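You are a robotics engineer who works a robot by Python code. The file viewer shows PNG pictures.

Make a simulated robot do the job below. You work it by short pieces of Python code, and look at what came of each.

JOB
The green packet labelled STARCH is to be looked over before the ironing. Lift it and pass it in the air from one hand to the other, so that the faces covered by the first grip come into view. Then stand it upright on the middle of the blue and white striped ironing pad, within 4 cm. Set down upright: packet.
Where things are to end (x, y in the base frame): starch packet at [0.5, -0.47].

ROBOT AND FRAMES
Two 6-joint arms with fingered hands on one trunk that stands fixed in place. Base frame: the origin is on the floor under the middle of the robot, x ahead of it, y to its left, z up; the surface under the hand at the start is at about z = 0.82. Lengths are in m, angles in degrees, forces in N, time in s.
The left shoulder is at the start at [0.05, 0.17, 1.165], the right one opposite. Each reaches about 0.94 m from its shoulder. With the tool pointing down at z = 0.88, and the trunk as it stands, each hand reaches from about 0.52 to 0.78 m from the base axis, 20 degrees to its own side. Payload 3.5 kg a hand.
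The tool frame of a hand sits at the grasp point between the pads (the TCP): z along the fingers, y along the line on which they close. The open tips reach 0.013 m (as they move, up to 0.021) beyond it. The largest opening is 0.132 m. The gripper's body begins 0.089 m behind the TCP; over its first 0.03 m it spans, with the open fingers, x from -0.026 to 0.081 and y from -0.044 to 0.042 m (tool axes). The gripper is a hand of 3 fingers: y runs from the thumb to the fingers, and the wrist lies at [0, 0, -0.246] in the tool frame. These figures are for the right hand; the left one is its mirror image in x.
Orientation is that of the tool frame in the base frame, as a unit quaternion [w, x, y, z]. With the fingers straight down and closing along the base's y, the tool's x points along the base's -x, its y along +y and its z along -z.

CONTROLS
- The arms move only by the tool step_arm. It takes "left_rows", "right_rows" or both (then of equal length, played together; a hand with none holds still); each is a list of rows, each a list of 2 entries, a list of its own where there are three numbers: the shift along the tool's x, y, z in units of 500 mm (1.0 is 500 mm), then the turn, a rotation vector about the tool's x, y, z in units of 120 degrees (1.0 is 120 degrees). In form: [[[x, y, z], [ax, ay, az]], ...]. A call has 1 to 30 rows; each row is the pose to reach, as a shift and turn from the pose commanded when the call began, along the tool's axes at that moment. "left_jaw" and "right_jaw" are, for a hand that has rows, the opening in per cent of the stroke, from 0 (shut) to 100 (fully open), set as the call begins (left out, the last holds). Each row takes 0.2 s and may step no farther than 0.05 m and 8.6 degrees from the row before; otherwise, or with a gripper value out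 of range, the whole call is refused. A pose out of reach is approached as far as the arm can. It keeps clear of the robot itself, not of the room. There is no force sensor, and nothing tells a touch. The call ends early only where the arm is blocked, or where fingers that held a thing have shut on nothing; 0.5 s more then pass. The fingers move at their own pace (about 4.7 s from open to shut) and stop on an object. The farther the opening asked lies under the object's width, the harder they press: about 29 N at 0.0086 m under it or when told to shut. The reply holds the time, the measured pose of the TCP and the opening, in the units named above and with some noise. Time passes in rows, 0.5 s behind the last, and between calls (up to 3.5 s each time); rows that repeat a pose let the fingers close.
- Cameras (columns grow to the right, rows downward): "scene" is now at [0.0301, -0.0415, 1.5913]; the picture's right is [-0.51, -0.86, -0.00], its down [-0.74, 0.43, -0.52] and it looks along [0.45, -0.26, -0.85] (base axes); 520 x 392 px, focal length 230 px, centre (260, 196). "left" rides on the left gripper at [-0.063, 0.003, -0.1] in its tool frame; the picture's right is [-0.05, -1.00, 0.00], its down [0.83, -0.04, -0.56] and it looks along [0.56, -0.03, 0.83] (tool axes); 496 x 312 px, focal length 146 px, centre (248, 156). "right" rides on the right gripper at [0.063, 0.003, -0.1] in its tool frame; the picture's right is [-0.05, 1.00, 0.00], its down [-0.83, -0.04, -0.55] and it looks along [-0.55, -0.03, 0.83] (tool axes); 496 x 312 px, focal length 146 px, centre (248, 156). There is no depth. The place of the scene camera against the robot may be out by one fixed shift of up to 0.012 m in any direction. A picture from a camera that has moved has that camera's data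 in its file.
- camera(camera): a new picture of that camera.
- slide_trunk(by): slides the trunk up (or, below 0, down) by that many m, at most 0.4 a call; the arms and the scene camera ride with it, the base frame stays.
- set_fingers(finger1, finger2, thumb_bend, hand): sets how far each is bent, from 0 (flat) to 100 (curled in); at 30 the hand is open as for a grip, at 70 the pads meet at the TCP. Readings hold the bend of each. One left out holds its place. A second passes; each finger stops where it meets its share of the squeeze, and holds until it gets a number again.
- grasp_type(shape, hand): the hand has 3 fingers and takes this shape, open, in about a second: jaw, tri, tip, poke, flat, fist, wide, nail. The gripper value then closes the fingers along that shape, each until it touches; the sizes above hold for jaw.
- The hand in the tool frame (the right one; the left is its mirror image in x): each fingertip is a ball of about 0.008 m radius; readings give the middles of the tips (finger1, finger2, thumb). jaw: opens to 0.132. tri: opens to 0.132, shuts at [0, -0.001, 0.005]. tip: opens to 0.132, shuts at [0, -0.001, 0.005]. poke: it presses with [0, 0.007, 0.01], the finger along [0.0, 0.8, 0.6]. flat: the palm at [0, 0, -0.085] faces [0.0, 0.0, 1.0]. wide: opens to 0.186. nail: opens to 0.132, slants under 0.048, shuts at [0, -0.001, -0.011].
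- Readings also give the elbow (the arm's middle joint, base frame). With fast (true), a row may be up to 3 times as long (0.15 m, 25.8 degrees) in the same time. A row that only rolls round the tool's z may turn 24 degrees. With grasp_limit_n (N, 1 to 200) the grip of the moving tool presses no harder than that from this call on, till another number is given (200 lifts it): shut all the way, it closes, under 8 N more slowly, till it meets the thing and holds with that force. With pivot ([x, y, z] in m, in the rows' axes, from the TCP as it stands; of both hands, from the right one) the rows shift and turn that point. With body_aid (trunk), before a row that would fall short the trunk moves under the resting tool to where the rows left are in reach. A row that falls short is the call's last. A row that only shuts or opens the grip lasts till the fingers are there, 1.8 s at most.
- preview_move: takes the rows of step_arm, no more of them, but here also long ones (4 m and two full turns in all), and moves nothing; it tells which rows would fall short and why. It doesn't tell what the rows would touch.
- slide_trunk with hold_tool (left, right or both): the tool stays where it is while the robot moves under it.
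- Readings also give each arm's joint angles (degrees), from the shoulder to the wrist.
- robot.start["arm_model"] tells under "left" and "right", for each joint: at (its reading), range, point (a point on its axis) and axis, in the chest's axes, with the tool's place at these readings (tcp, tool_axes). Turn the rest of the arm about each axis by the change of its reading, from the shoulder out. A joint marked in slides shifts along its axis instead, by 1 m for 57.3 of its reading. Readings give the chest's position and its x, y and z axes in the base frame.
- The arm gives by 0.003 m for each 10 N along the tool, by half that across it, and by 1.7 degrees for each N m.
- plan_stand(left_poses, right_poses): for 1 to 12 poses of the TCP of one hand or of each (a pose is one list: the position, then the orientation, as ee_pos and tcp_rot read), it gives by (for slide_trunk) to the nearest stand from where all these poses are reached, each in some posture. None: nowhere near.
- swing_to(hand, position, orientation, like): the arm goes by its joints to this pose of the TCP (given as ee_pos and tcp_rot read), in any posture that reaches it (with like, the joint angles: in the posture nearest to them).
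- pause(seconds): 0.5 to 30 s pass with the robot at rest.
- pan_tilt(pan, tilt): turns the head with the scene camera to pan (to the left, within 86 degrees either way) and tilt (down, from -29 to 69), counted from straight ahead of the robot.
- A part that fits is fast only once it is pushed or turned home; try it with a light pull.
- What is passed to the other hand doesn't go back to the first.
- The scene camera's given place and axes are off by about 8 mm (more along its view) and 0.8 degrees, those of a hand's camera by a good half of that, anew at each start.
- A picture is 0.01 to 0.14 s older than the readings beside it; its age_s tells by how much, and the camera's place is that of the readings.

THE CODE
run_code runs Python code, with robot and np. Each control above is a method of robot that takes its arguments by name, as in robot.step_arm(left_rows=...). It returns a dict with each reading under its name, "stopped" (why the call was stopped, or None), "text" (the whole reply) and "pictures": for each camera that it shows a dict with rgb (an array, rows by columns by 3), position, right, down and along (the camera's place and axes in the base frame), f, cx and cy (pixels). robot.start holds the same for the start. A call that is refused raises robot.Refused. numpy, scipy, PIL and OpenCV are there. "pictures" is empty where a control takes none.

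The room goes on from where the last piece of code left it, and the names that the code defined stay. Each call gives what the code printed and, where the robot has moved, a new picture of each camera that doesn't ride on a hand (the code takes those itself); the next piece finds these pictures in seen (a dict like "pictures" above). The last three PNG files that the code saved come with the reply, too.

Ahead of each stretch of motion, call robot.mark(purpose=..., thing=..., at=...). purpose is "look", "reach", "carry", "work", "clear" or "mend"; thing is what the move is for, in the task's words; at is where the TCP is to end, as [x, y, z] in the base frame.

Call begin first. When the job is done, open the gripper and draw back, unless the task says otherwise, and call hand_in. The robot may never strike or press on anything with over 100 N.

Request:
begin()

```text
The code runs in /workdir/runs/start0.
time_s: 0.0
left_ee_pos: [0.6034, -0.0174, 1.1505]
left_tcp_rot: [0.0, 0.0, 1.0, -0.001]
left_grip_width: 0.1322
left_shape: jaw
left_bend: [30.0, 30.0, 30.0]
left_fingertips: [[-0.0119, 0.0735, 0.005], [0.0119, 0.0733, 0.0054], [0.0001, -0.0745, 0.0049]]
left_joint angles: [-18.6, 111.7, 0.0, 11.9, 0.0, -111.7, 108.6]
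left_elbow: [0.515, 0.0148, 1.3607]
right_ee_pos: [0.4132, -0.5286, 1.0283]
right_tcp_rot: [0.0, 0.001, 1.0, 0.0]
right_grip_width: 0.1321
right_shape: jaw
right_bend: [30.0, 30.0, 30.0]
right_fingertips: [[0.0122, 0.0743, 0.0051], [-0.0116, 0.0744, 0.0047], [-0.0004, -0.0749, 0.0034]]
right_joint angles: [44.6, 102.4, 0.0, 5.8, 0.0, -102.4, -134.6]
right_elbow: [0.3399, -0.4575, 1.2551]
trunk travel left (down, up): [-0.65, 0.06]
chest position: [0.0005, -0.001, 1.1642]
chest axes: [[1.0, -0.0002, -0.0008], [0.0002, 1.0, 0.0007], [0.0008, -0.0007, 1.0]]
head pan, tilt: [-30.5, 58.7]
at 0 s; pictures: scene
```

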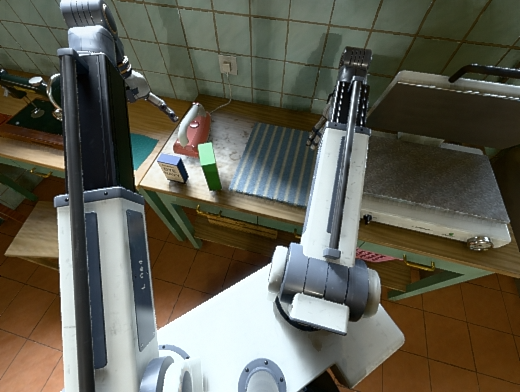

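```python
from PIL import Image
import json
print({k:v for k,v in robot.start.items() if k not in('pictures','text')})
P={}
for c in ['scene','left','right']:
    r=robot.camera(camera=c)
    p=r['pictures'][c];P[c]=p
    print(c,{k:v for k,v in p.items() if k!='rgb'})
    im=Image.fromarray(p['rgb']);im.resize((im.width*3,im.height*3),Image.LANCZOS).save(c+'.png')
```

```text
{'stopped': None, 'time_s': 0.0, 'left_ee_pos': [0.6034, -0.0174, 1.1505], 'left_tcp_rot': [0.0, 0.0, 1.0, -0.001], 'left_grip_width': 0.1322, 'left_shape': 'jaw', 'left_bend': [30.0, 30.0, 30.0], 'left_fingertips': [[-0.0119, 0.0735, 0.005], [0.0119, 0.0733, 0.0054], [0.0001, -0.0745, 0.0049]], 'left_joint angles': [-18.6, 111.7, 0.0, 11.9, 0.0, -111.7, 108.6], 'left_elbow': [0.515, 0.0148, 1.3607], 'right_ee_pos': [0.4132, -0.5286, 1.0283], 'right_tcp_rot': [0.0, 0.001, 1.0, 0.0], 'right_grip_width': 0.1321, 'right_shape': 'jaw', 'right_bend': [30.0, 30.0, 30.0], 'right_fingertips': [[0.0122, 0.0743, 0.0051], [-0.0116, 0.0744, 0.0047], [-0.0004, -0.0749, 0.0034]], 'right_joint angles': [44.6, 102.4, 0.0, 5.8, 0.0, -102.4, -134.6], 'right_elbow': [0.3399, -0.4575, 1.2551], 'trunk travel left (down, up)': [-0.65, 0.06], 'chest position': [0.0005, -0.001, 1.1642], 'chest axes': [[1.0, -0.0002, -0.0008], [0.0002, 1.0, 0.0007], [0.0008, -0.0007, 1.0]], 'head pan, tilt': [-30.5, 58.7], 'arm_model': {'left': {'at': [-18.57, 111.73, 0.01, 11.89, 0.0, -111.73, 108.56], 'range': [[-107.0, 107.0], [38.0, 138.0], [0.0, 0.0], [0.0, 16.0], [-164.0, 164.0], [-115.0, 115.0], [-172.0, 172.0]], 'point': [[0.0491, 0.1707, -0.1293], [0.049, 0.1708, 0.0007], [0.3131, 0.0821, 0.112], [0.5134, 0.0149, 0.1965], [0.5134, 0.0149, 0.1965], [0.6015, -0.0147, 0.2336], [0.6015, -0.0147, 0.1686]], 'axis': [[-0.0008, 0.0007, 1.0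], [-0.3185, -0.9479, 0.0004], [0.0, 0.0, 0.0], [0.8803, -0.2956, 0.3711], [-0.8803, 0.2956, -0.3711], [-0.3185, -0.9479, 0.0004], [-0.0008, 0.0007, 1.0]], 'slides': [False, False, False, True, False, False, False], 'tcp': [0.6016, -0.0149, -0.0128], 'tool_axes': [[-1.0, 0.0002, -0.0008], [0.0002, 1.0, -0.0007], [0.0008, -0.0007, -1.0]]}, 'right': {'at': [44.65, 102.36, 0.0, 5.77, 0.0, -102.35, -134.63], 'range': [[-107.0, 107.0], [38.0, 138.0], [0.0, 0.0], [0.0, 16.0], [-164.0, 164.0], [-115.0, 115.0], [-172.0, 172.0]], 'point': [[0.0491, -0.1693, -0.1291], [0.049, -0.1692, 0.0009], [0.2575, -0.3751, 0.0654], [0.3413, -0.4579, 0.0914], [0.3413, -0.4579, 0.0914], [0.4108, -0.5266, 0.1129], [0.4109, -0.5266, 0.0479]], 'axis': [[0.0008, -0.0007, -1.0], [-0.7027, -0.7115, -0.0001], [0.0, 0.0, 0.0], [0.6948, -0.6863, 0.215], [0.6948, -0.6863, 0.215], [-0.7027, -0.7114, 0.0], [0.0008, -0.0008, -1.0]], 'slides': [False, False, False, True, False, False, False], 'tcp': [0.411, -0.5267, -0.1335], 'tool_axes': [[-1.0, 0.0003, -0.0008], [0.0003, 1.0, -0.0008], [0.0008, -0.0008, -1.0]]}}}
scene {'position': array([ 0.0301, -0.0415,  1.5913]), 'right': array([-5.074e-01, -8.617e-01, -2.000e-04]), 'down': array([-0.7366,  0.4338, -0.5189]), 'along': array([ 0.4472, -0.2632, -0.8548]), 'f': 230.5, 'cx': 260.0, 'cy': 196.0, 'age_s': 0.042}
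left {'position': array([ 0.6663, -0.0128,  1.2515]), 'right': array([ 5.020e-02, -9.988e-01,  5.000e-04]), 'down': array([-0.8303, -0.0415,  0.5558]), 'along': array([-0.5551, -0.0283, -0.8313]), 'f': 146.4, 'cx': 248.0, 'cy': 156.0, 'age_s': 0.023}
right {'position': array([ 0.3492, -0.5256,  1.1281]), 'right': array([0.0527, 0.9986, 0.001 ]), 'down': array([ 0.8304, -0.0444,  0.5554]), 'along': array([ 0.5546, -0.0284, -0.8316]), 'f': 146.4, 'cx': 248.0, 'cy': 156.0, 'age_s': 0.035}
at 0 s; pictures: scene.png, left.png, right.png
```

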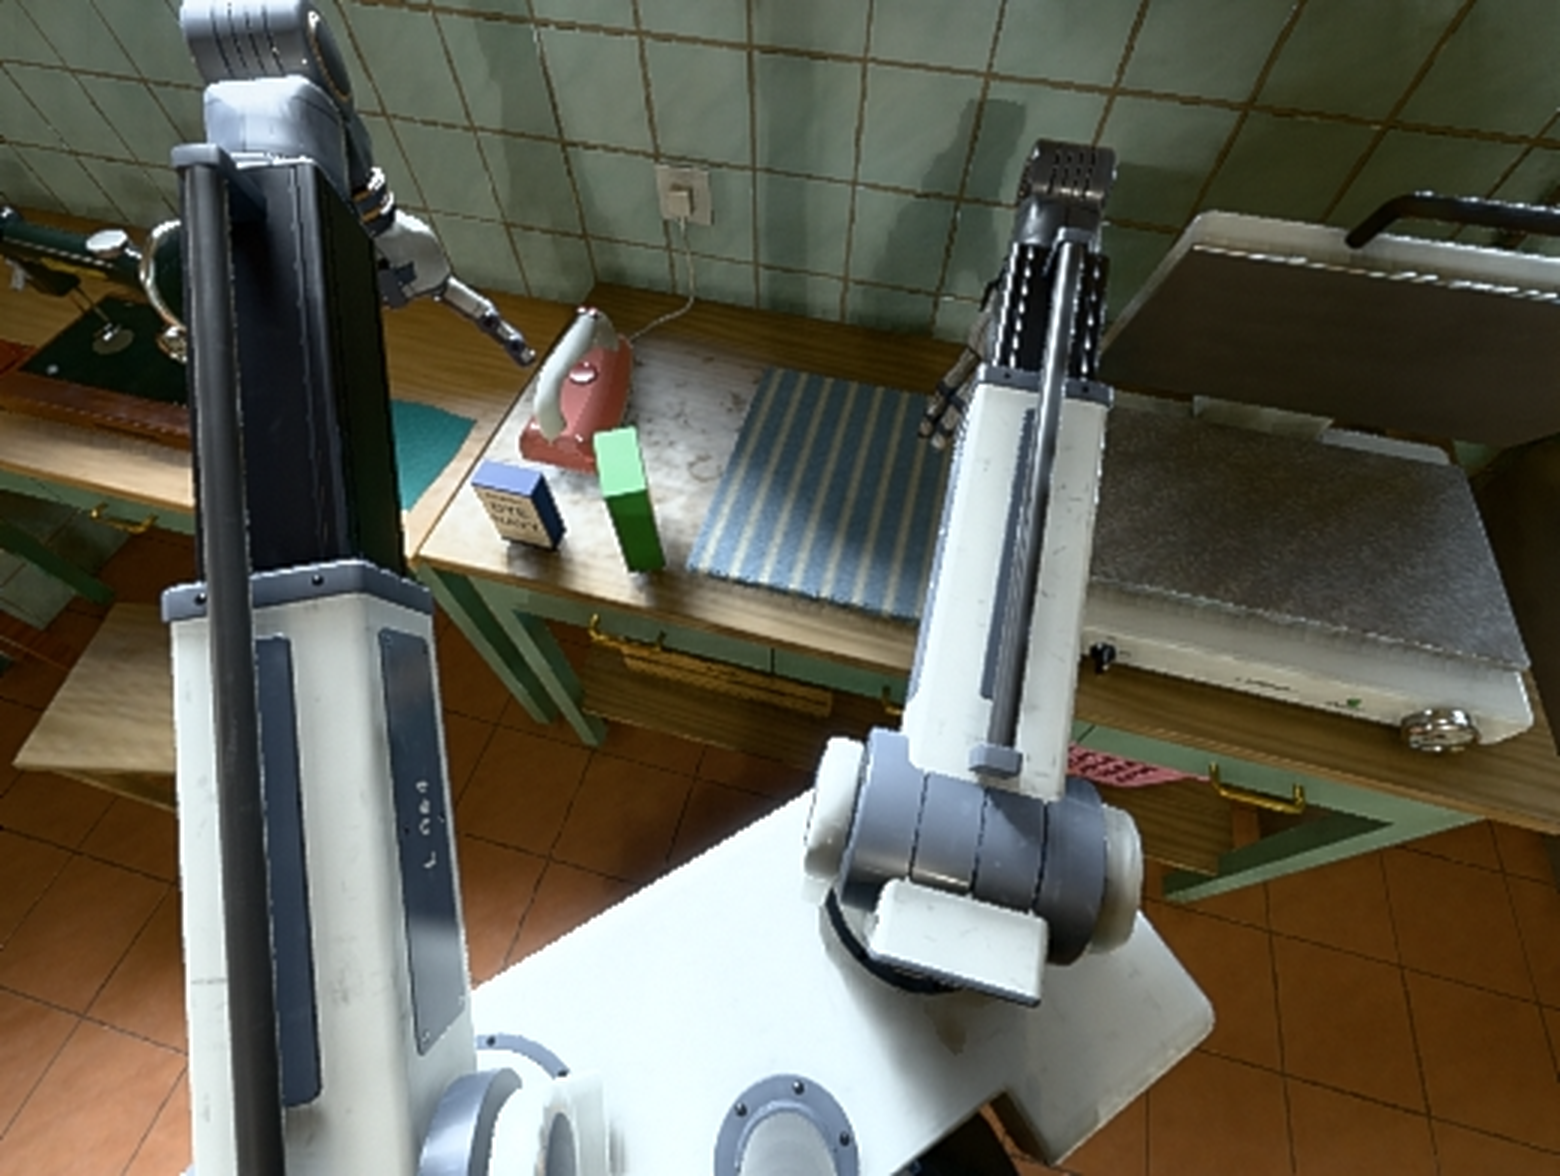

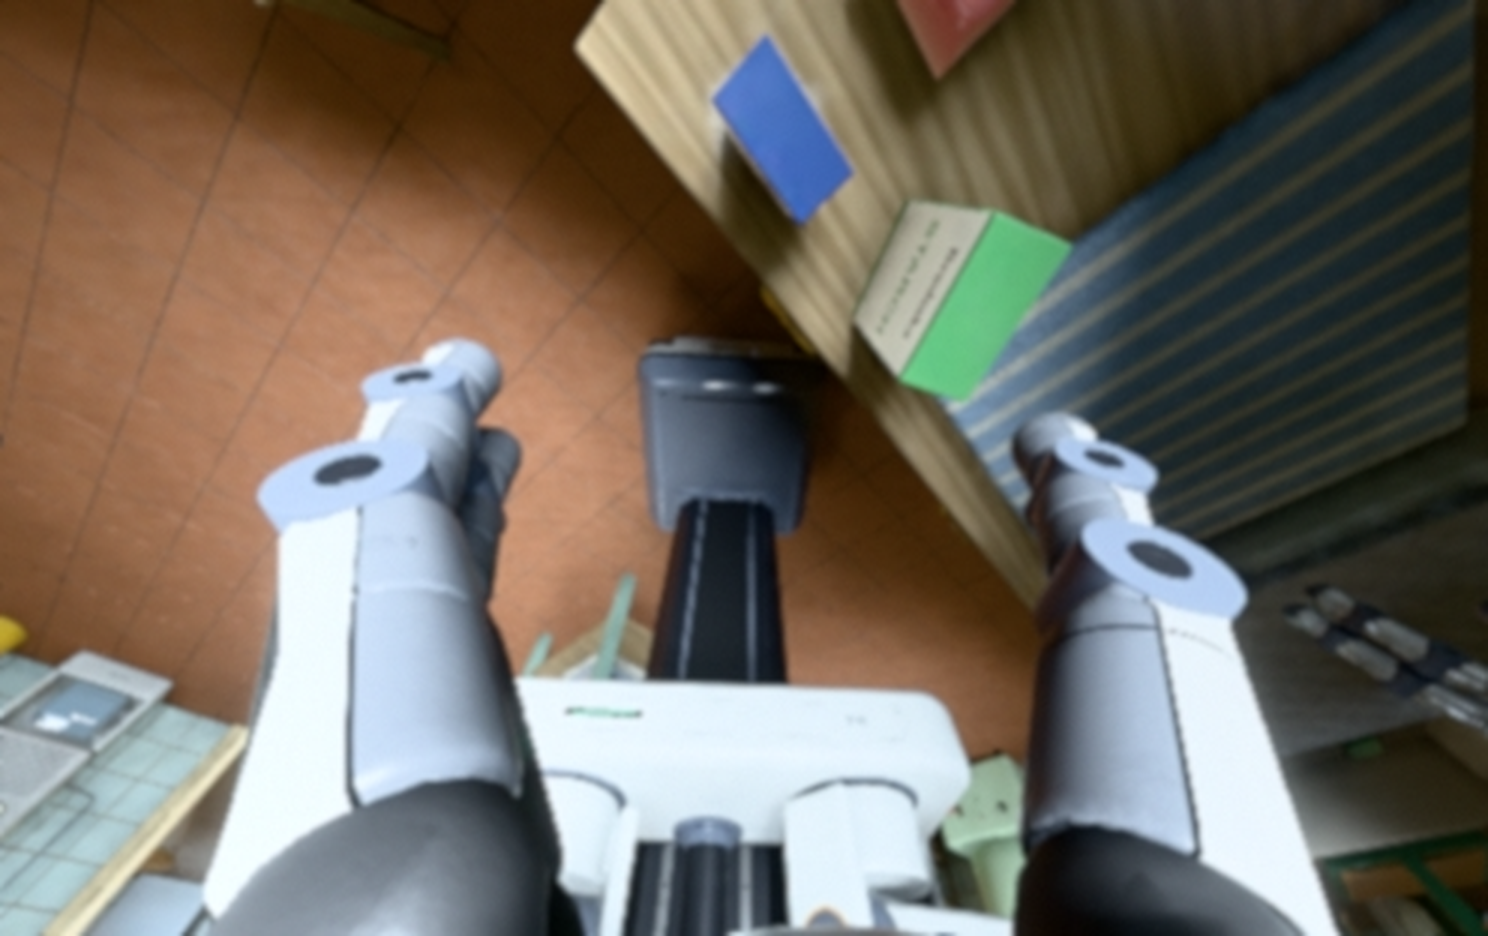

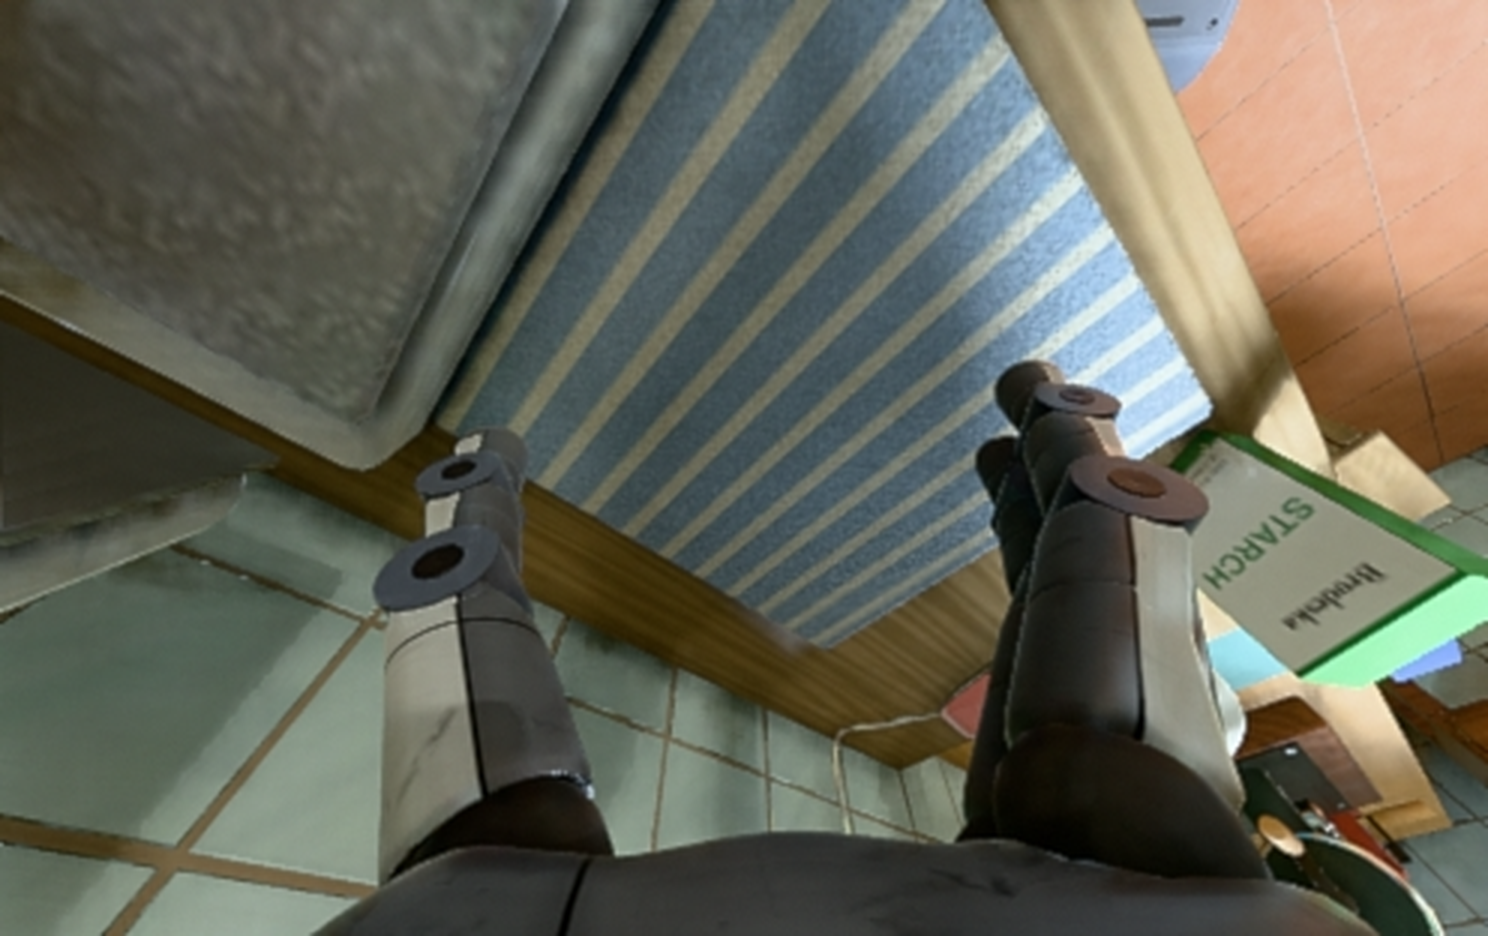

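```python
from scipy.spatial.transform import Rotation as Rot
def ray(p,u,v):
    d=p['right']*(u-p['cx'])/p['f']+p['down']*(v-p['cy'])/p['f']+p['along']
    return np.array(p['position']),d/np.linalg.norm(d)
def onz(p,u,v,z):
    o,d=ray(p,u,v);return o+d*(z-o[2])/d[2]
def proj(p,X):
    X=np.array(X)-p['position'];z=X@p['along']
    return np.stack([p['cx']+p['f']*(X@p['right'])/z,p['cy']+p['f']*(X@p['down'])/z],-1)
def tri(rs):
    A=np.zeros((3,3));b=np.zeros(3)
    for o,d in rs:
        M=np.eye(3)-np.outer(d,d);A+=M;b+=M@o
    x=np.linalg.solve(A,b)
    return x,[np.linalg.norm(np.cross(x-o,d)) for o,d in rs]
def crop(p,box,s,name):
    im=Image.fromarray(p['rgb']).crop(box);im.resize((im.width*s,im.height*s),Image.BICUBIC).save(name)
crop(P['scene'],(150,95,250,205),10,'a.png')
crop(P['left'],(270,50,370,150),10,'b.png')
crop(P['right'],(376,125,496,245),10,'c.png')
np.set_printoptions(precision=4,suppress=True)
for s,l in [((594,434),(996,209)),((635,427),(1073,244)),((648,487),(965,402)),((606,495),(900,380)),((628,571),(855,320))]:
    print(tri([ray(P['scene'],s[0]/3,s[1]/3),ray(P['left'],l[0]/3,l[1]/3)]))
```

```text
(array([ 0.6571, -0.1501,  0.9725]), [np.float64(0.0015011703243316282), np.float64(0.0015011703243316913)])
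(array([ 0.6422, -0.1982,  0.9738]), [np.float64(0.0024740646366225956), np.float64(0.0024740646366225973)])
(array([ 0.5445, -0.1699,  0.9767]), [np.float64(0.000515766334880969), np.float64(0.0005157663348809439)])
(array([ 0.558 , -0.123 ,  0.9761]), [np.float64(0.0006276067801477384), np.float64(0.0006276067801476927)])
(array([ 0.556 , -0.1214,  0.825 ]), [np.float64(0.00306295974477498), np.float64(0.0030629597447750165)])
at 0 s; pictures: a.png, b.png, c.png
```

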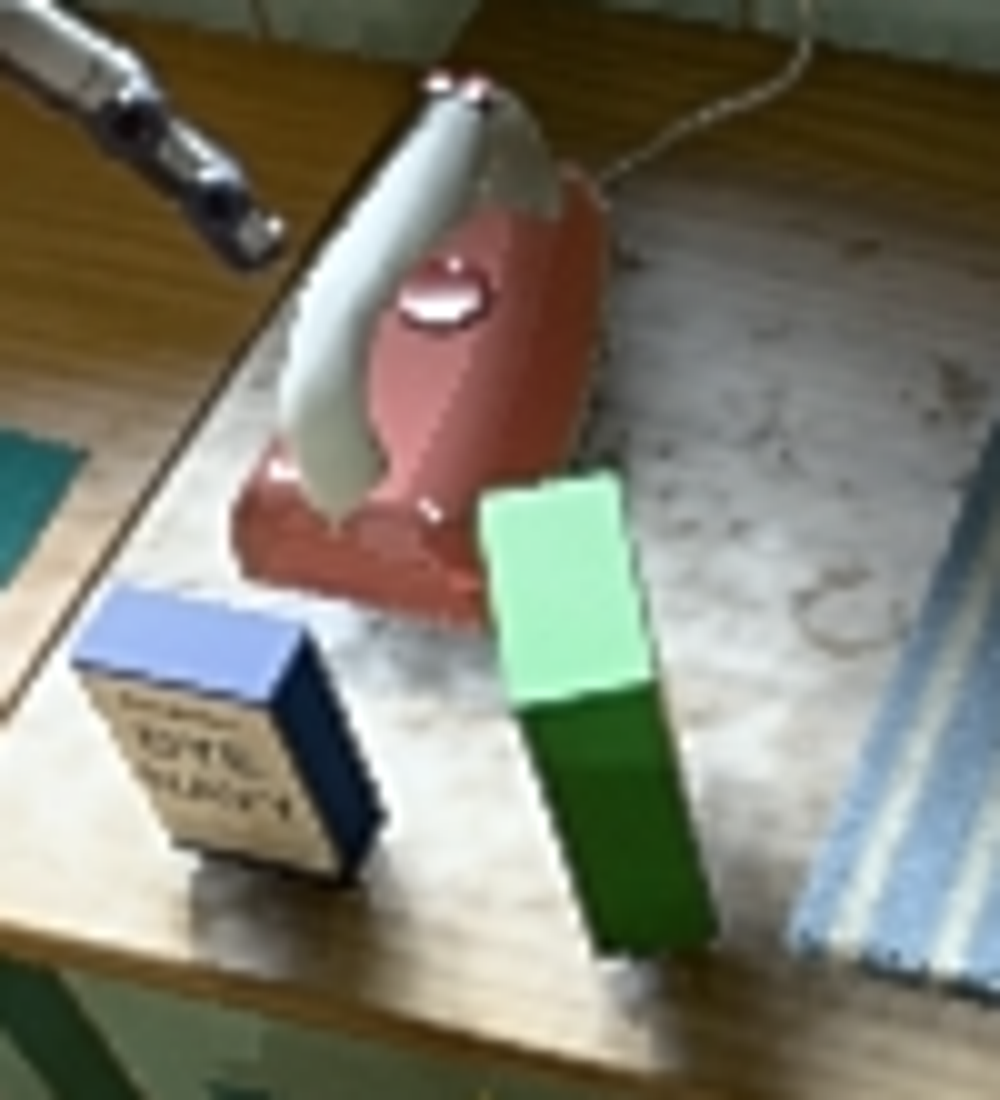

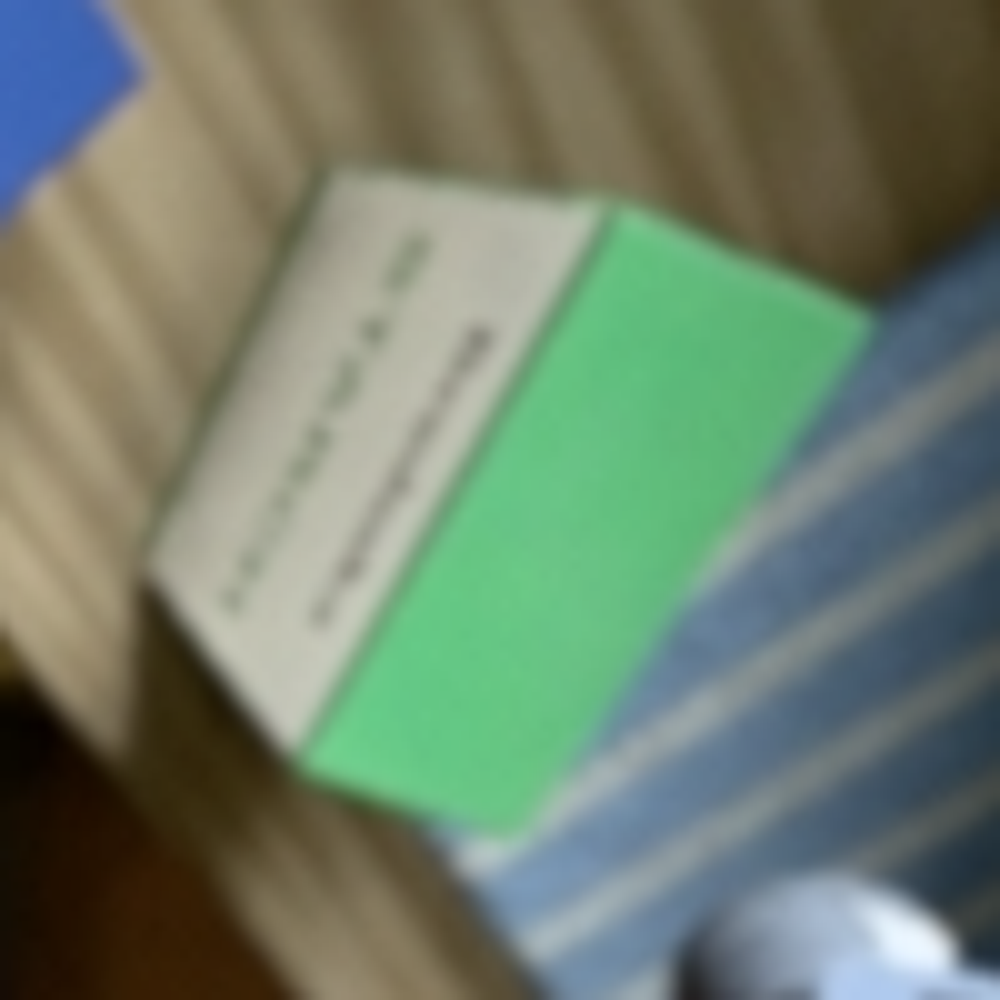

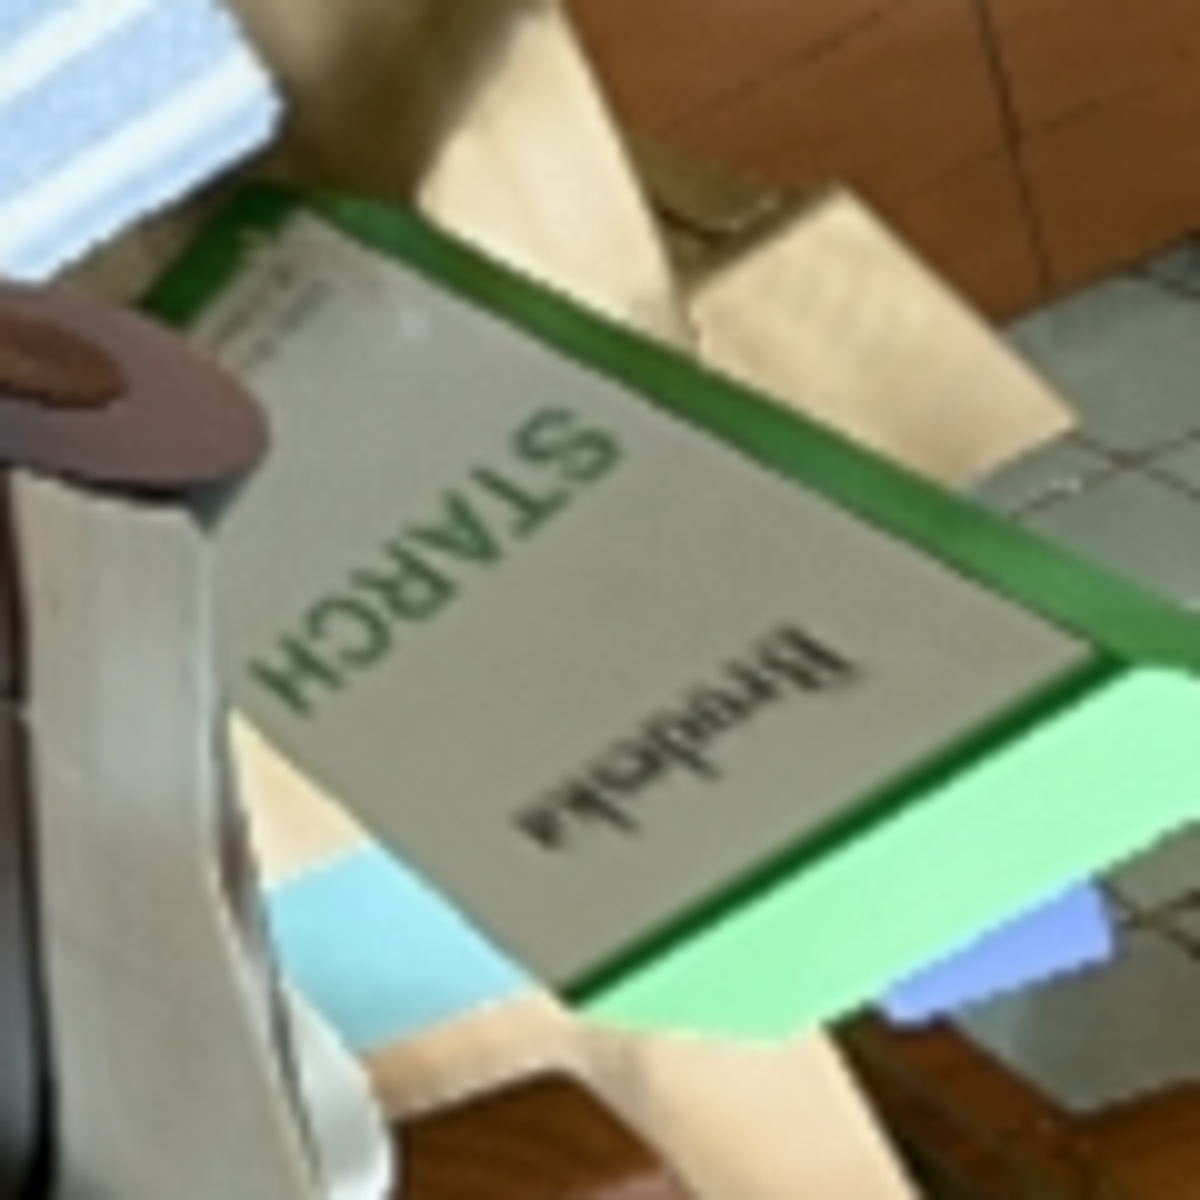

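```python
from scipy.optimize import least_squares
def corner(q,s):
    cx,cy,yaw,L,T,z0,z1=q[:7]
    a=np.array([np.cos(yaw),np.sin(yaw),0]);b=np.array([-np.sin(yaw),np.cos(yaw),0])
    return np.array([cx,cy,z1 if s[2] else z0])+a*s[0]*L/2+b*s[1]*T/2
obs=[('scene',(1,1,1),(150+47.9,95+49.3)),('scene',(1,-1,1),(150+61.8,95+47.2)),('scene',(-1,-1,1),(150+65.8,95+68.0)),('scene',(-1,1,1),(150+51.2,95+70.7)),('scene',(-1,1,0),(150+59.5,95+96.2)),('scene',(-1,-1,0),(150+72,95+94.2)),
('left',(1,1,1),(270+61.8,50+19.8)),('left',(1,-1,1),(270+88.2,50+31.5)),('left',(-1,-1,1),(270+51.5,50+84.3)),('left',(-1,1,1),(270+29.6,50+77)),('left',(1,1,0),(270+32.2,50+16.5)),('left',(-1,1,0),(270+13.8,50+55.8)),
('right',(-1,-1,1),(376+113.5,125+66.2)),('right',(1,-1,1),(376+57.2,125+101)),('right',(1,1,1),(376+77.5,125+105)),('right',(-1,-1,0),(376+25,125+18))]
def adj(p,e):
    R=Rot.from_rotvec(e[3:]).as_matrix();q=dict(p)
    q['position']=p['position']+e[:3]
    for k in('right','down','along'):q[k]=R@p[k]
    return q
def res(q):
    C={c:adj(P[c],q[7+6*i:13+6*i]) for i,c in enumerate(['scene','left','right'])}
    r=[]
    for c,s,uv in obs:r+=list((proj(C[c],corner(q,s))-uv)/0.5)
    r+=list(q[7:10]/0.008)+list(q[10:13]/0.010)+list(q[13:16]/0.003)+list(q[16:19]/0.006)+list(q[19:22]/0.003)+list(q[22:25]/0.006)
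    return r
s=least_squares(res,np.r_[0.6,-0.16,-0.27,0.1,0.05,0.82,0.975,np.zeros(18)])
Q=s.x;print(Q[:7],np.degrees(Q[2]),Q[7:].reshape(3,6),s.cost);print(np.sqrt(np.diag(np.linalg.inv(s.jac.T@s.jac)))[:7])
C={c:adj(P[c],Q[7+6*i:13+6*i]) for i,c in enumerate(['scene','left','right'])}
print('blue')
for s_,l in [((150+11.8,95+58.6),(767,35)),((150+30.5,95+62.6),(853,173)),((150+27,95+70.5),(803,226)),((150+7.2,95+66),(712,99))]:
    print(tri([ray(C['scene'],*s_),ray(C['left'],l[0]/3,l[1]/3)]))
print('pad')
print(tri([ray(C['scene'],150+78.8,95+94.5),ray(C['right'],376+28.5,125+11.5)]))
print(tri([ray(C['scene'],768/3,367/3),ray(C['right'],828/3,649/3)]))
print(tri([ray(C['left'],1466/3,420/3),ray(C['right'],436/3,424/3)]))
print('table edge',[onz(C['scene'],u/3,v/3,0.82) for u,v in [(415,555),(900,672),(1550,825),(597,283),(950,335)]])
print('iron',[onz(C['scene'],u/3,v/3,0.82) for u,v in [(522,460),(595,473),(630,350)]])
print('press',[onz(C['scene'],u/3,v/3,0.92) for u,v in [(1090,583),(1525,668),(1450,465)]], [onz(C['right'],u/3,v/3,0.92) for u,v in [(370,420),(560,0)]])
def pose(r,h):
    q=r[h+'_tcp_rot'];return np.array(r[h+'_ee_pos']),Rot.from_quat([q[1],q[2],q[3],q[0]]).as_matrix()
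for h,pts in [('left',[((412,378),-0.022),((346,470),-0.022),((1105,460),-0.011),((1160,560),-0.011)]),('right',[((1077,397),0.022),((1138,485),0.022),((458,470),0.011),((437,562),0.011)])]:
    p,R=pose(robot.start,h)
    for uv,x in pts:
        o,d=ray(P[h],uv[0]/3,uv[1]/3);o=R.T@(o-p);d=R.T@d
        print(h,o+d*(x-o[0])/d[0])
    print([proj(P[h],p+R@np.array(t))*3 for t in robot.start[h+'_fingertips']])
```

```text
[ 0.601  -0.1517 -0.2761  0.1002  0.05    0.8196  0.9772] -15.819241929014725 [[ 0.0037  0.0037 -0.0043 -0.0051 -0.0029  0.0083]
 [-0.0021  0.0027 -0.0051  0.0084 -0.0039  0.0003]
 [ 0.0016 -0.0032  0.0057  0.0067  0.0011 -0.0093]] 14.910404172588999
[0.0026 0.0028 0.0075 0.0009 0.0008 0.0043 0.0031]
blue
(array([ 0.7259, -0.0155,  0.9329]), [np.float64(0.0009061153393664128), np.float64(0.0009061153393664169)])
(array([ 0.6691, -0.0698,  0.9366]), [np.float64(0.0014147633105315493), np.float64(0.001414763310531486)])
(array([ 0.6406, -0.0452,  0.9354]), [np.float64(0.0004282982066180758), np.float64(0.00042829820661804816)])
(array([0.6989, 0.0114, 0.9331]), [np.float64(0.0003788515326488578), np.float64(0.00037885153264886987)])
pad
(array([ 0.5199, -0.1804,  0.8344]), [np.float64(0.0005083257913413175), np.float64(0.0005083257913414597)])
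(array([ 0.7979, -0.4598,  0.8364]), [np.float64(0.0004911496869465248), np.float64(0.000491149686946624)])
(array([ 0.4925, -0.7698,  0.8331]), [np.float64(0.0021745611421889652), np.float64(0.0021745611421887705)])
table edge [array([0.7291, 0.1222, 0.82  ]), array([ 0.2646, -0.3416,  0.82  ]), array([-0.2335, -0.8451,  0.82  ]), array([ 1.1559, -0.3118,  0.82  ]), array([ 0.7301, -0.7726,  0.82  ])]
iron [array([ 0.82  , -0.0576,  0.82  ]), array([ 0.7434, -0.1409,  0.82  ]), array([ 0.9627, -0.2913,  0.82  ])]
press [array([ 0.2172, -0.5537,  0.92  ]), array([-0.0927, -0.8793,  0.92  ]), array([ 0.1207, -1.077 ,  0.92  ])] [array([ 0.4482, -0.7361,  0.92  ]), array([ 0.2972, -0.5868,  0.92  ])]
left [-0.022   0.0757 -0.0097]
left [-0.022   0.0638 -0.045 ]
left [-0.011  -0.0837 -0.0133]
left [-0.011  -0.0704 -0.0465]
[array([470.2851, 393.2285]), array([495.8169, 468.1277]), array([1010.0709,  456.8219])]
right [ 0.022   0.0703 -0.0155]
right [ 0.022   0.0605 -0.046 ]
right [ 0.011  -0.0655 -0.0161]
right [ 0.011  -0.053  -0.0455]
[array([1028.4948,  397.5472]), array([1004.1727,  473.8614]), array([479.3833, 466.2061])]
at 0 s; pictures: none, as the robot has not moved
```

```python
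from PIL import ImageDraw
def tips(r,h):
    p,R=pose(r,h);return [p+R@np.array(t) for t in r[h+'_fingertips']]
def view(p,box,s,pts=(),balls=(),lines=()):
    im=Image.fromarray(p['rgb']).crop(box);im=im.resize((im.width*s,im.height*s),Image.BICUBIC);d=ImageDraw.Draw(im)
    f=lambda X:tuple((proj(p,X)-np.array(box[:2]))*s)
    for X in pts:
        u,v=f(X);d.ellipse([u-3,v-3,u+3,v+3],outline='red')
    for X in balls:
        w=X-p['position'];w/=np.linalg.norm(w);a=np.cross(w,[0.3,0.2,1]);a/=np.linalg.norm(a);b=np.cross(w,a)
        d.line([f(X+0.008*(a*np.cos(t)+b*np.sin(t))) for t in np.linspace(0,6.3,30)],fill='red')
    for A,B in lines:d.line([f(A),f(B)],fill='red')
    return im
def cat(ims,name):
    W=sum(i.width for i in ims);H=max(i.height for i in ims);o=Image.new('RGB',(W,H));x=0
    for i in ims:o.paste(i,(x,0));x+=i.width
    o.save(name)
tl=tips(robot.start,'left');tr=tips(robot.start,'right')
cat([view(P['left'],(120,105,185,185),8,balls=tl),view(P['left'],(320,120,385,200),8,balls=tl),view(P['left'],(420,180,480,260),8,balls=tr)],'a.png')
cat([view(P['right'],(135,125,200,205),8,balls=tr),view(P['right'],(315,105,380,185),8,balls=tr)],'b.png')
cat([view(P['scene'],(150,95,190,135),12,balls=tl),view(P['scene'],(295,120,335,160),12,balls=tr)],'c.png')
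```

```text
at 0 s; pictures: a.png, b.png, c.png
```

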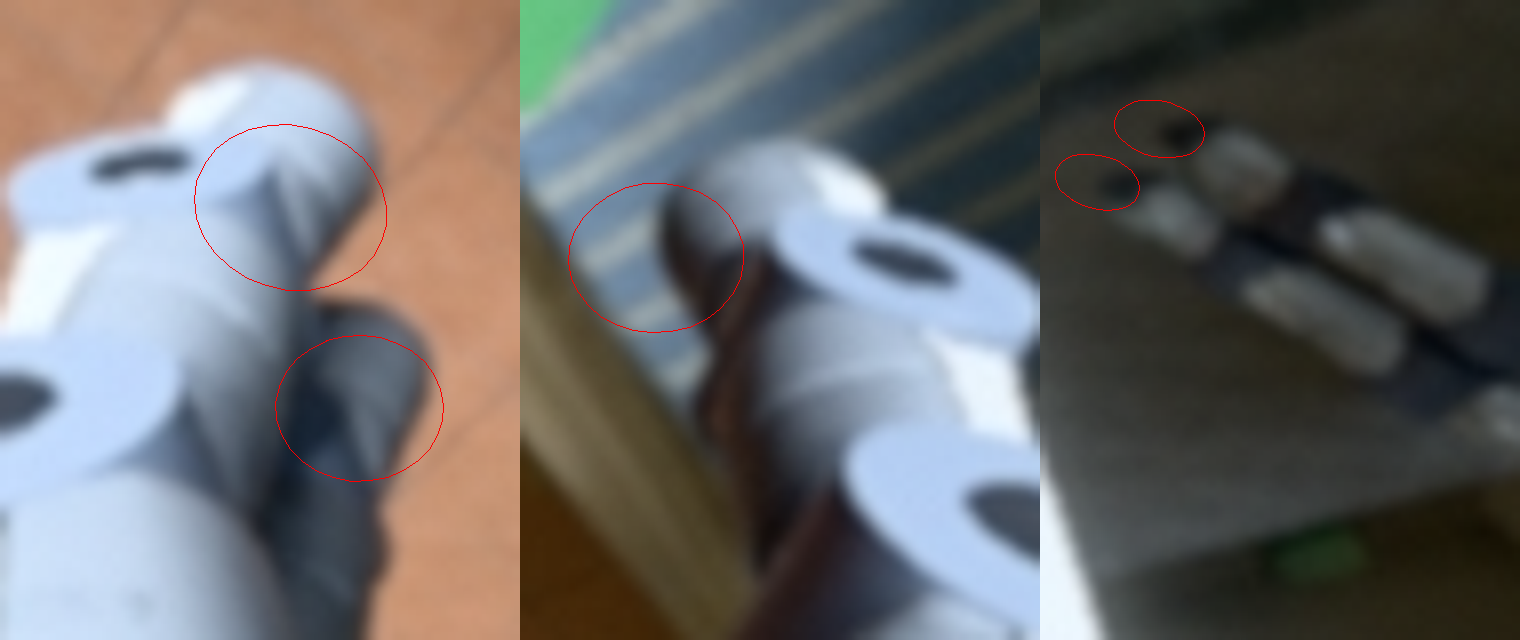

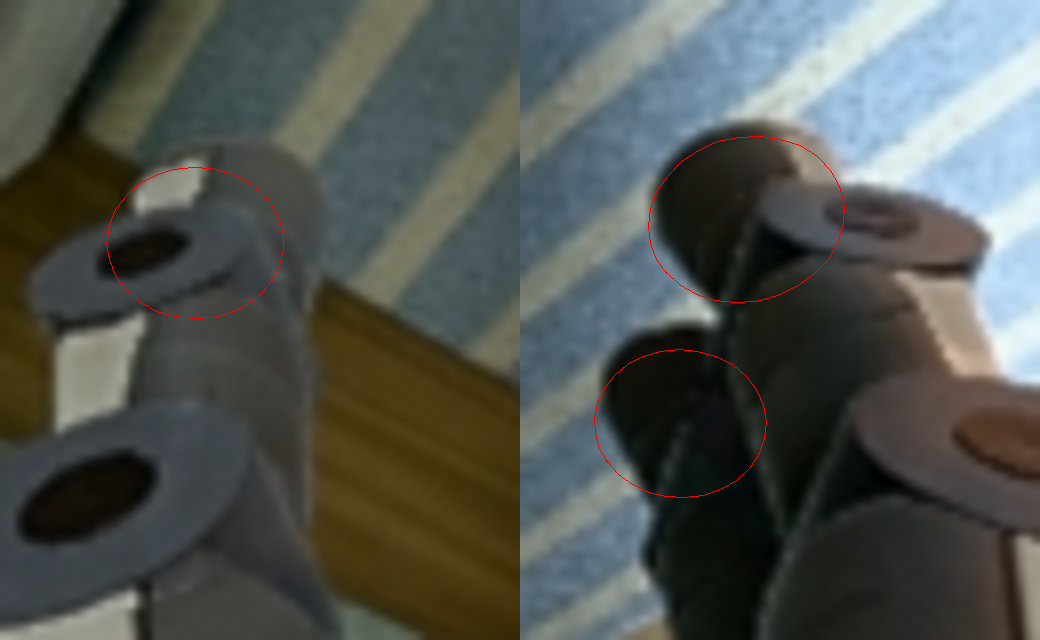

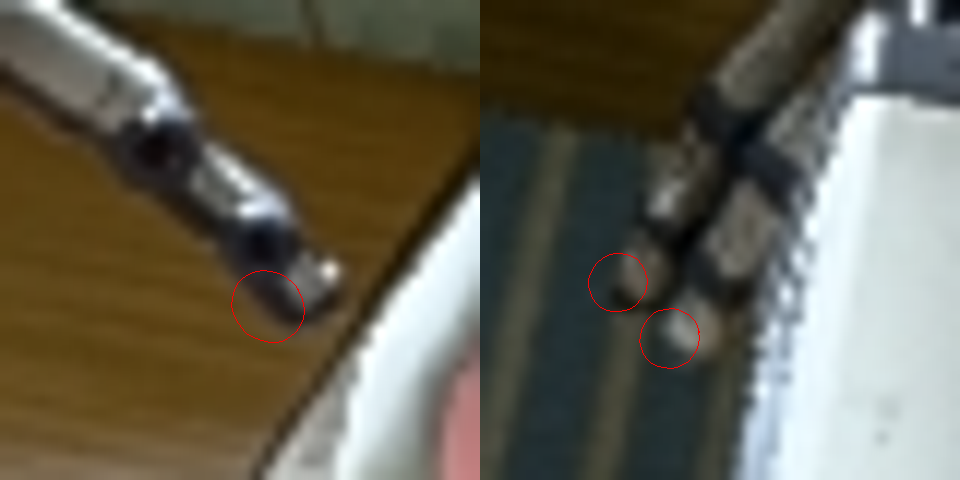

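```python
print(proj(P['left'],np.array(tr)),proj(P['scene'],np.array(tr)))
fo=[('left',tl[0],(120+275/8,105+148/8),1.2),('left',tl[1],(120+345/8,105+378/8),1.2),('left',tl[2],(320+235/8,120+220/8),1.2),
('left',tr[1],(420+165/8,180+145/8),1.5),('left',tr[0],(420+102/8,180+198/8),1.5),
('right',tr[2],(135+235/8,125+218/8),1.2),('right',tr[0],(315+230/8,105+200/8),1.2),('right',tr[1],(315+166/8,105+398/8),1.2),
('scene',tl[2],(150+305/12,95+290/12),0.6),('scene',tr[1],(295+158/12,120+280/12),0.6),('scene',tr[0],(295+212/12,120+332/12),0.6)]
def res2(q):
    C={c:adj(P[c],q[7+6*i:13+6*i]) for i,c in enumerate(['scene','left','right'])}
    r=[]
    for c,s,uv in obs:r+=list((proj(C[c],corner(q,s))-uv)/0.5)
    for c,X,uv,sg in fo:r+=list((proj(C[c],X)-uv)/sg)
    r+=list(q[7:10]/0.010)+list(q[10:13]/0.012)+list(q[13:16]/0.006)+list(q[16:19]/0.008)+list(q[19:22]/0.006)+list(q[22:25]/0.008)
    return r
s=least_squares(res2,Q)
Q=s.x;print(Q[:7],np.degrees(Q[2]),Q[7:].reshape(3,6),s.cost);print(np.sqrt(np.diag(np.linalg.inv(s.jac.T@s.jac)))[:7]);print(s.fun.round(1))
C={c:adj(P[c],Q[7+6*i:13+6*i]) for i,c in enumerate(['scene','left','right'])}
# store corrections in camera frame
def cm(p):return np.stack([p['right'],p['down'],p['along']],1)
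E={c:(cm(P[c]).T@Q[7+6*i:10+6*i],cm(P[c]).T@Q[10+6*i:13+6*i]) for i,c in enumerate(['scene','left','right'])}
def cal(c,p):return adj(p,np.r_[cm(p)@E[c][0],cm(p)@E[c][1]])
print(E)
print('pad')
print(tri([ray(C['scene'],150+78.8,95+94.5),ray(C['right'],376+28.5,125+11.5)]))
print(tri([ray(C['scene'],768/3,367/3),ray(C['right'],828/3,649/3)]))
print(tri([ray(C['left'],1466/3,420/3),ray(C['right'],436/3,424/3)]))
AM=robot.start['arm_model']
def fk(h,j,chest=np.array([0.0005,-0.001,1.1642])):
    m=AM[h];p=np.array(m['tcp']);R=np.array(m['tool_axes']).T
    for i in range(6,-1,-1):
        d=np.radians(j[i]-m['at'][i]);a=np.array(m['axis'][i]);o=np.array(m['point'][i])
        if m['slides'][i]:p=p+a*d
        else:
            M=Rot.from_rotvec(a*d).as_matrix();p=o+M@(p-o);R=M@R
    return p+chest,R
def ik(h,p,R,j0):
    def f(x):
        j=np.insert(x,2,0);pp,RR=fk(h,j);return np.r_[(pp-p)*3,Rot.from_matrix(RR@R.T).as_rotvec(),(x-np.delete(j0,2))*1e-5]
    s=least_squares(f,np.delete(j0,2));return np.insert(s.x,2,0)
def RL(yaw,tilt):  # left tool pointing along yaw, tilt below horizontal, camera up
    y,t=np.radians([yaw,tilt]);z=np.array([np.cos(y)*np.cos(t),np.sin(y)*np.cos(t),-np.sin(t)]);Y=np.array([-np.sin(y),np.cos(y),0]);return np.stack([np.cross(Y,z),Y,z],1)
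jl=np.array(robot.start['left_joint angles']);jr=np.array(robot.start['right_joint angles'])
j=jl
for p,y,t in [((0.58,-0.07,1.1),-8,60),((0.55,-0.13,1.02),-15.8,30),((0.52,-0.13,0.93),-15.8,10),((0.52,-0.13,0.9),-15.8,0),((0.585,-0.148,0.89),-15.8,0),((0.585,-0.148,0.95),-15.8,0),((0.56,-0.22,0.99),-30,0),((0.53,-0.3,0.99),-45,0)]:
    j=ik('left',np.array(p),RL(y,t),j);print(p,y,t,j.round(1))
```

```text
[[427.0997 202.7468]
 [434.8197 196.1154]
 [492.6109 201.9869]] [[310.7983 148.2166]
 [306.4937 143.5546]
 [343.1559 129.3706]]
[ 0.5959 -0.1516 -0.2719  0.0998  0.0499  0.8213  0.9777] -15.579896715348276 [[-0.0011  0.0103 -0.0057 -0.0098 -0.0046  0.0024]
 [-0.0087  0.0037 -0.0061  0.0045 -0.0044  0.0076]
 [ 0.0005 -0.004   0.0043  0.0111  0.0024 -0.0023]] 15.672845860102061
[0.001  0.0009 0.0069 0.0006 0.0007 0.0021 0.0014]
[-0.1  0.9 -0.2  0.1  0.5 -0.2  0.3  0.2  0.3 -0.3  0.4 -1.5  0.2  0.7
 -1.   0.2  0.7  0.2  0.2 -0.6 -0.7 -0.7 -0.4 -0.9  1.1 -0.2 -1.2  1.6
 -0.4 -0.8  0.1 -0.2 -0.   0.   0.3 -0.7  0.   1.1  0.9 -0.   0.6  0.1
  0.6  0.7 -0.3 -0.6 -0.2 -0.4 -1.2 -0.   0.2  0.2 -0.1  0.7 -0.1  1.
 -0.6 -0.8 -0.4  0.2 -1.4  0.6 -1.   0.6 -0.6  1.   0.1 -0.7  0.7  1.4
  0.3 -0.3]
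{'scene': (array([-0.0083,  0.0082,  0.0017]), array([ 0.0089,  0.004 , -0.0053])), 'left': (array([-0.0042,  0.0037,  0.0098]), array([ 0.0047,  0.0007, -0.0087])), 'right': (array([-0.004 ,  0.003 , -0.0032]), array([0.003 , 0.0078, 0.008 ]))}
pad
(array([ 0.5152, -0.18  ,  0.8353]), [np.float64(0.0007224681023814982), np.float64(0.0007224681023812326)])
(array([ 0.7864, -0.4581,  0.8422]), [np.float64(0.000518533464481421), np.float64(0.0005185334644816533)])
(array([ 0.4917, -0.7657,  0.8363]), [np.float64(0.0001525683068508136), np.float64(0.00015256830685084558)])
(0.58, -0.07, 1.1) -8 60 [-28.6 107.6   0.    3.9 -10.3 -79.5 109.9]
(0.55, -0.13, 1.02) -15.8 30 [-39.3  86.7   0.   -2.2 -37.3 -34.8 134.3]
(0.52, -0.13, 0.93) -15.8 10 [ -44.6   59.9    0.    -2.1 -120.6  -33.5  220.8]
(0.52, -0.13, 0.9) -15.8 0 [ -44.9   51.1    0.     0.2 -138.4  -47.1  238.8]
(0.585, -0.148, 0.89) -15.8 0 [ -40.    54.7    0.     3.3 -142.   -41.8  239.8]
(0.585, -0.148, 0.95) -15.8 0 [ -40.    61.1    0.     1.4 -137.   -37.   233.3]
(0.56, -0.22, 0.99) -30 0 [ -41.9   66.3    0.     0.9 -152.3  -26.3  244.8]
(0.53, -0.3, 0.99) -45 0 [ -44.    67.6    0.     2.3 -182.7  -22.4  272.5]
at 0 s; pictures: none, as the robot has not moved
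```

```python
c0=np.array([Q[0],Q[1],0]);psi0=np.degrees(Q[2]);ZT=Q[5];H=Q[6]-Q[5]
def ab(psi):
    y=np.radians(psi);return np.array([np.cos(y),np.sin(y),0]),np.array([-np.sin(y),np.cos(y),0])
a0,b0=ab(psi0);UP=np.array([0,0,1.])
cmd={h:pose(robot.start,h) for h in('left','right')}
def rows(h,poses,frm=None):
    p0,R0=frm or cmd[h]
    return [[(R0.T@(p-p0)/0.5).tolist(),(np.degrees(Rot.from_matrix(R0.T@R).as_rotvec())/120).tolist()] for p,R in poses]
def steps(h,poses,frm=None):
    L=[frm or cmd[h]]+list(poses)
    return max(np.linalg.norm(L[i+1][0]-L[i][0]) for i in range(len(poses))),max(np.degrees(Rot.from_matrix(L[i][1].T@L[i+1][1]).magnitude()) for i in range(len(poses)))
def ease(n,r=0.25):
    t=(np.arange(n)+0.5)/n;v=np.minimum(1,np.minimum(t,1-t)/r);v=np.sin(v*np.pi/2);return np.cumsum(v)/v.sum()
p1=c0+0.004*a0+UP*1.025
j1=ik('left',p1,RL(psi0,0),np.array([-40,71,0,0.5,55,30,40.]));print(j1)
j0=ik('left',*cmd['left'],jl);print(j0)
pS=cmd['left'][0];path=[];j=j0.copy()
for s_ in ease(17):
    j=j0+(j1-j0)*s_
    j[3]=j1[3]+(j0[3]-j1[3])*max(0,1-s_/0.72)**1.7
    j[4]=j0[4]+(j1[4]-j0[4])*s_**4
    bt=((pS-c0)@b0)*(1-s_);zt=pS[2]+(p1[2]-pS[2])*s_
    def f(x):
        jj=j.copy();jj[[0,1,6]]=x;p,R=fk('left',jj);return [(p-c0)@b0-bt,p[2]-zt,R[2,1]]
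    j[[0,1,6]]=least_squares(f,j[[0,1,6]]).x
    p,R=fk('left',j);path.append((p,R))
    print(j.round(1),p,np.degrees(np.arctan2(-R[0,1],R[1,1])).round(1),np.degrees(np.arcsin(-R[2,2])).round(1))
print(steps('left',path))
print(robot.preview_move(left_rows=rows('left',path))['text'])
```

```text
[-39.3006  70.8709   0.       0.4477  53.3703  30.0875  40.6676]
[ -18.6328  111.5931    0.       11.9665    0.0917 -111.6127  108.6681]
[ -18.8  111.6    0.    11.6    0.1 -109.7   86.8] [ 0.605  -0.0196  1.1488] -22.0 88.0
[ -19.2  111.6    0.    10.6    0.1 -104.4   89.1] [ 0.6099 -0.0262  1.1441] -20.1 82.7
[-19.9 111.2   0.    9.2   0.1 -96.3  89.6] [ 0.6178 -0.0361  1.1369] -20.3 75.1
[-20.6 110.    0.    7.6   0.1 -86.5  89.6] [ 0.6269 -0.0481  1.1283] -21.0 66.5
[-21.3 108.1   0.    6.    0.3 -76.3  89.4] [ 0.6353 -0.0602  1.1193] -21.9 58.2
[-22.  105.6   0.    4.7   0.7 -66.2  89. ] [ 0.6418 -0.0718  1.1103] -22.9 50.5
[-22.5 102.6   0.    3.5   1.4 -56.   88.2] [ 0.6463 -0.0828  1.1013] -24.1 43.3
[-23.   99.2   0.    2.4   2.6 -45.8  86.8] [ 0.6486 -0.0932  1.0923] -25.3 36.6
[-23.5  95.4   0.    1.6   4.5 -35.7  84.8] [ 0.6488 -0.1031  1.0832] -26.5 30.1
[-24.1  91.2   0.    0.9   7.4 -25.5  81.9] [ 0.6473 -0.1124  1.0742] -27.6 24.0
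[-24.9  86.9   0.    0.5  11.4 -15.4  78. ] [ 0.6448 -0.1215  1.0652] -28.1 18.1
[-26.3  82.5   0.    0.4  17.   -5.2  72.7] [ 0.6426 -0.1307  1.0562] -27.9 12.4
[-28.5  78.2   0.    0.4  24.5   5.   65.8] [ 0.6367 -0.1388  1.0472] -26.4 7.2
[-31.7  74.6   0.    0.4  33.8  14.8  57.5] [ 0.6262 -0.1453  1.0386] -23.5 3.0
[-35.3  72.2   0.    0.4  43.3  22.9  49.2] [ 0.6137 -0.1496  1.0314] -19.9 0.7
[-38.2  71.1   0.    0.4  50.6  28.2  43. ] [ 0.6036 -0.1519  1.0267] -16.8 0.0
[-39.3  70.9   0.    0.4  53.4  30.1  40.7] [ 0.5998 -0.1527  1.025 ] -15.6 -0.0
(np.float64(0.01736781844552131), np.float64(22.085457262057574))
every row is in reach
left fingertips at the last pose, as now bent (base frame): [[0.624, -0.081, 1.038], [0.624, -0.081, 1.014], [0.583, -0.224, 1.025]]
at 0 s; pictures: scene
```

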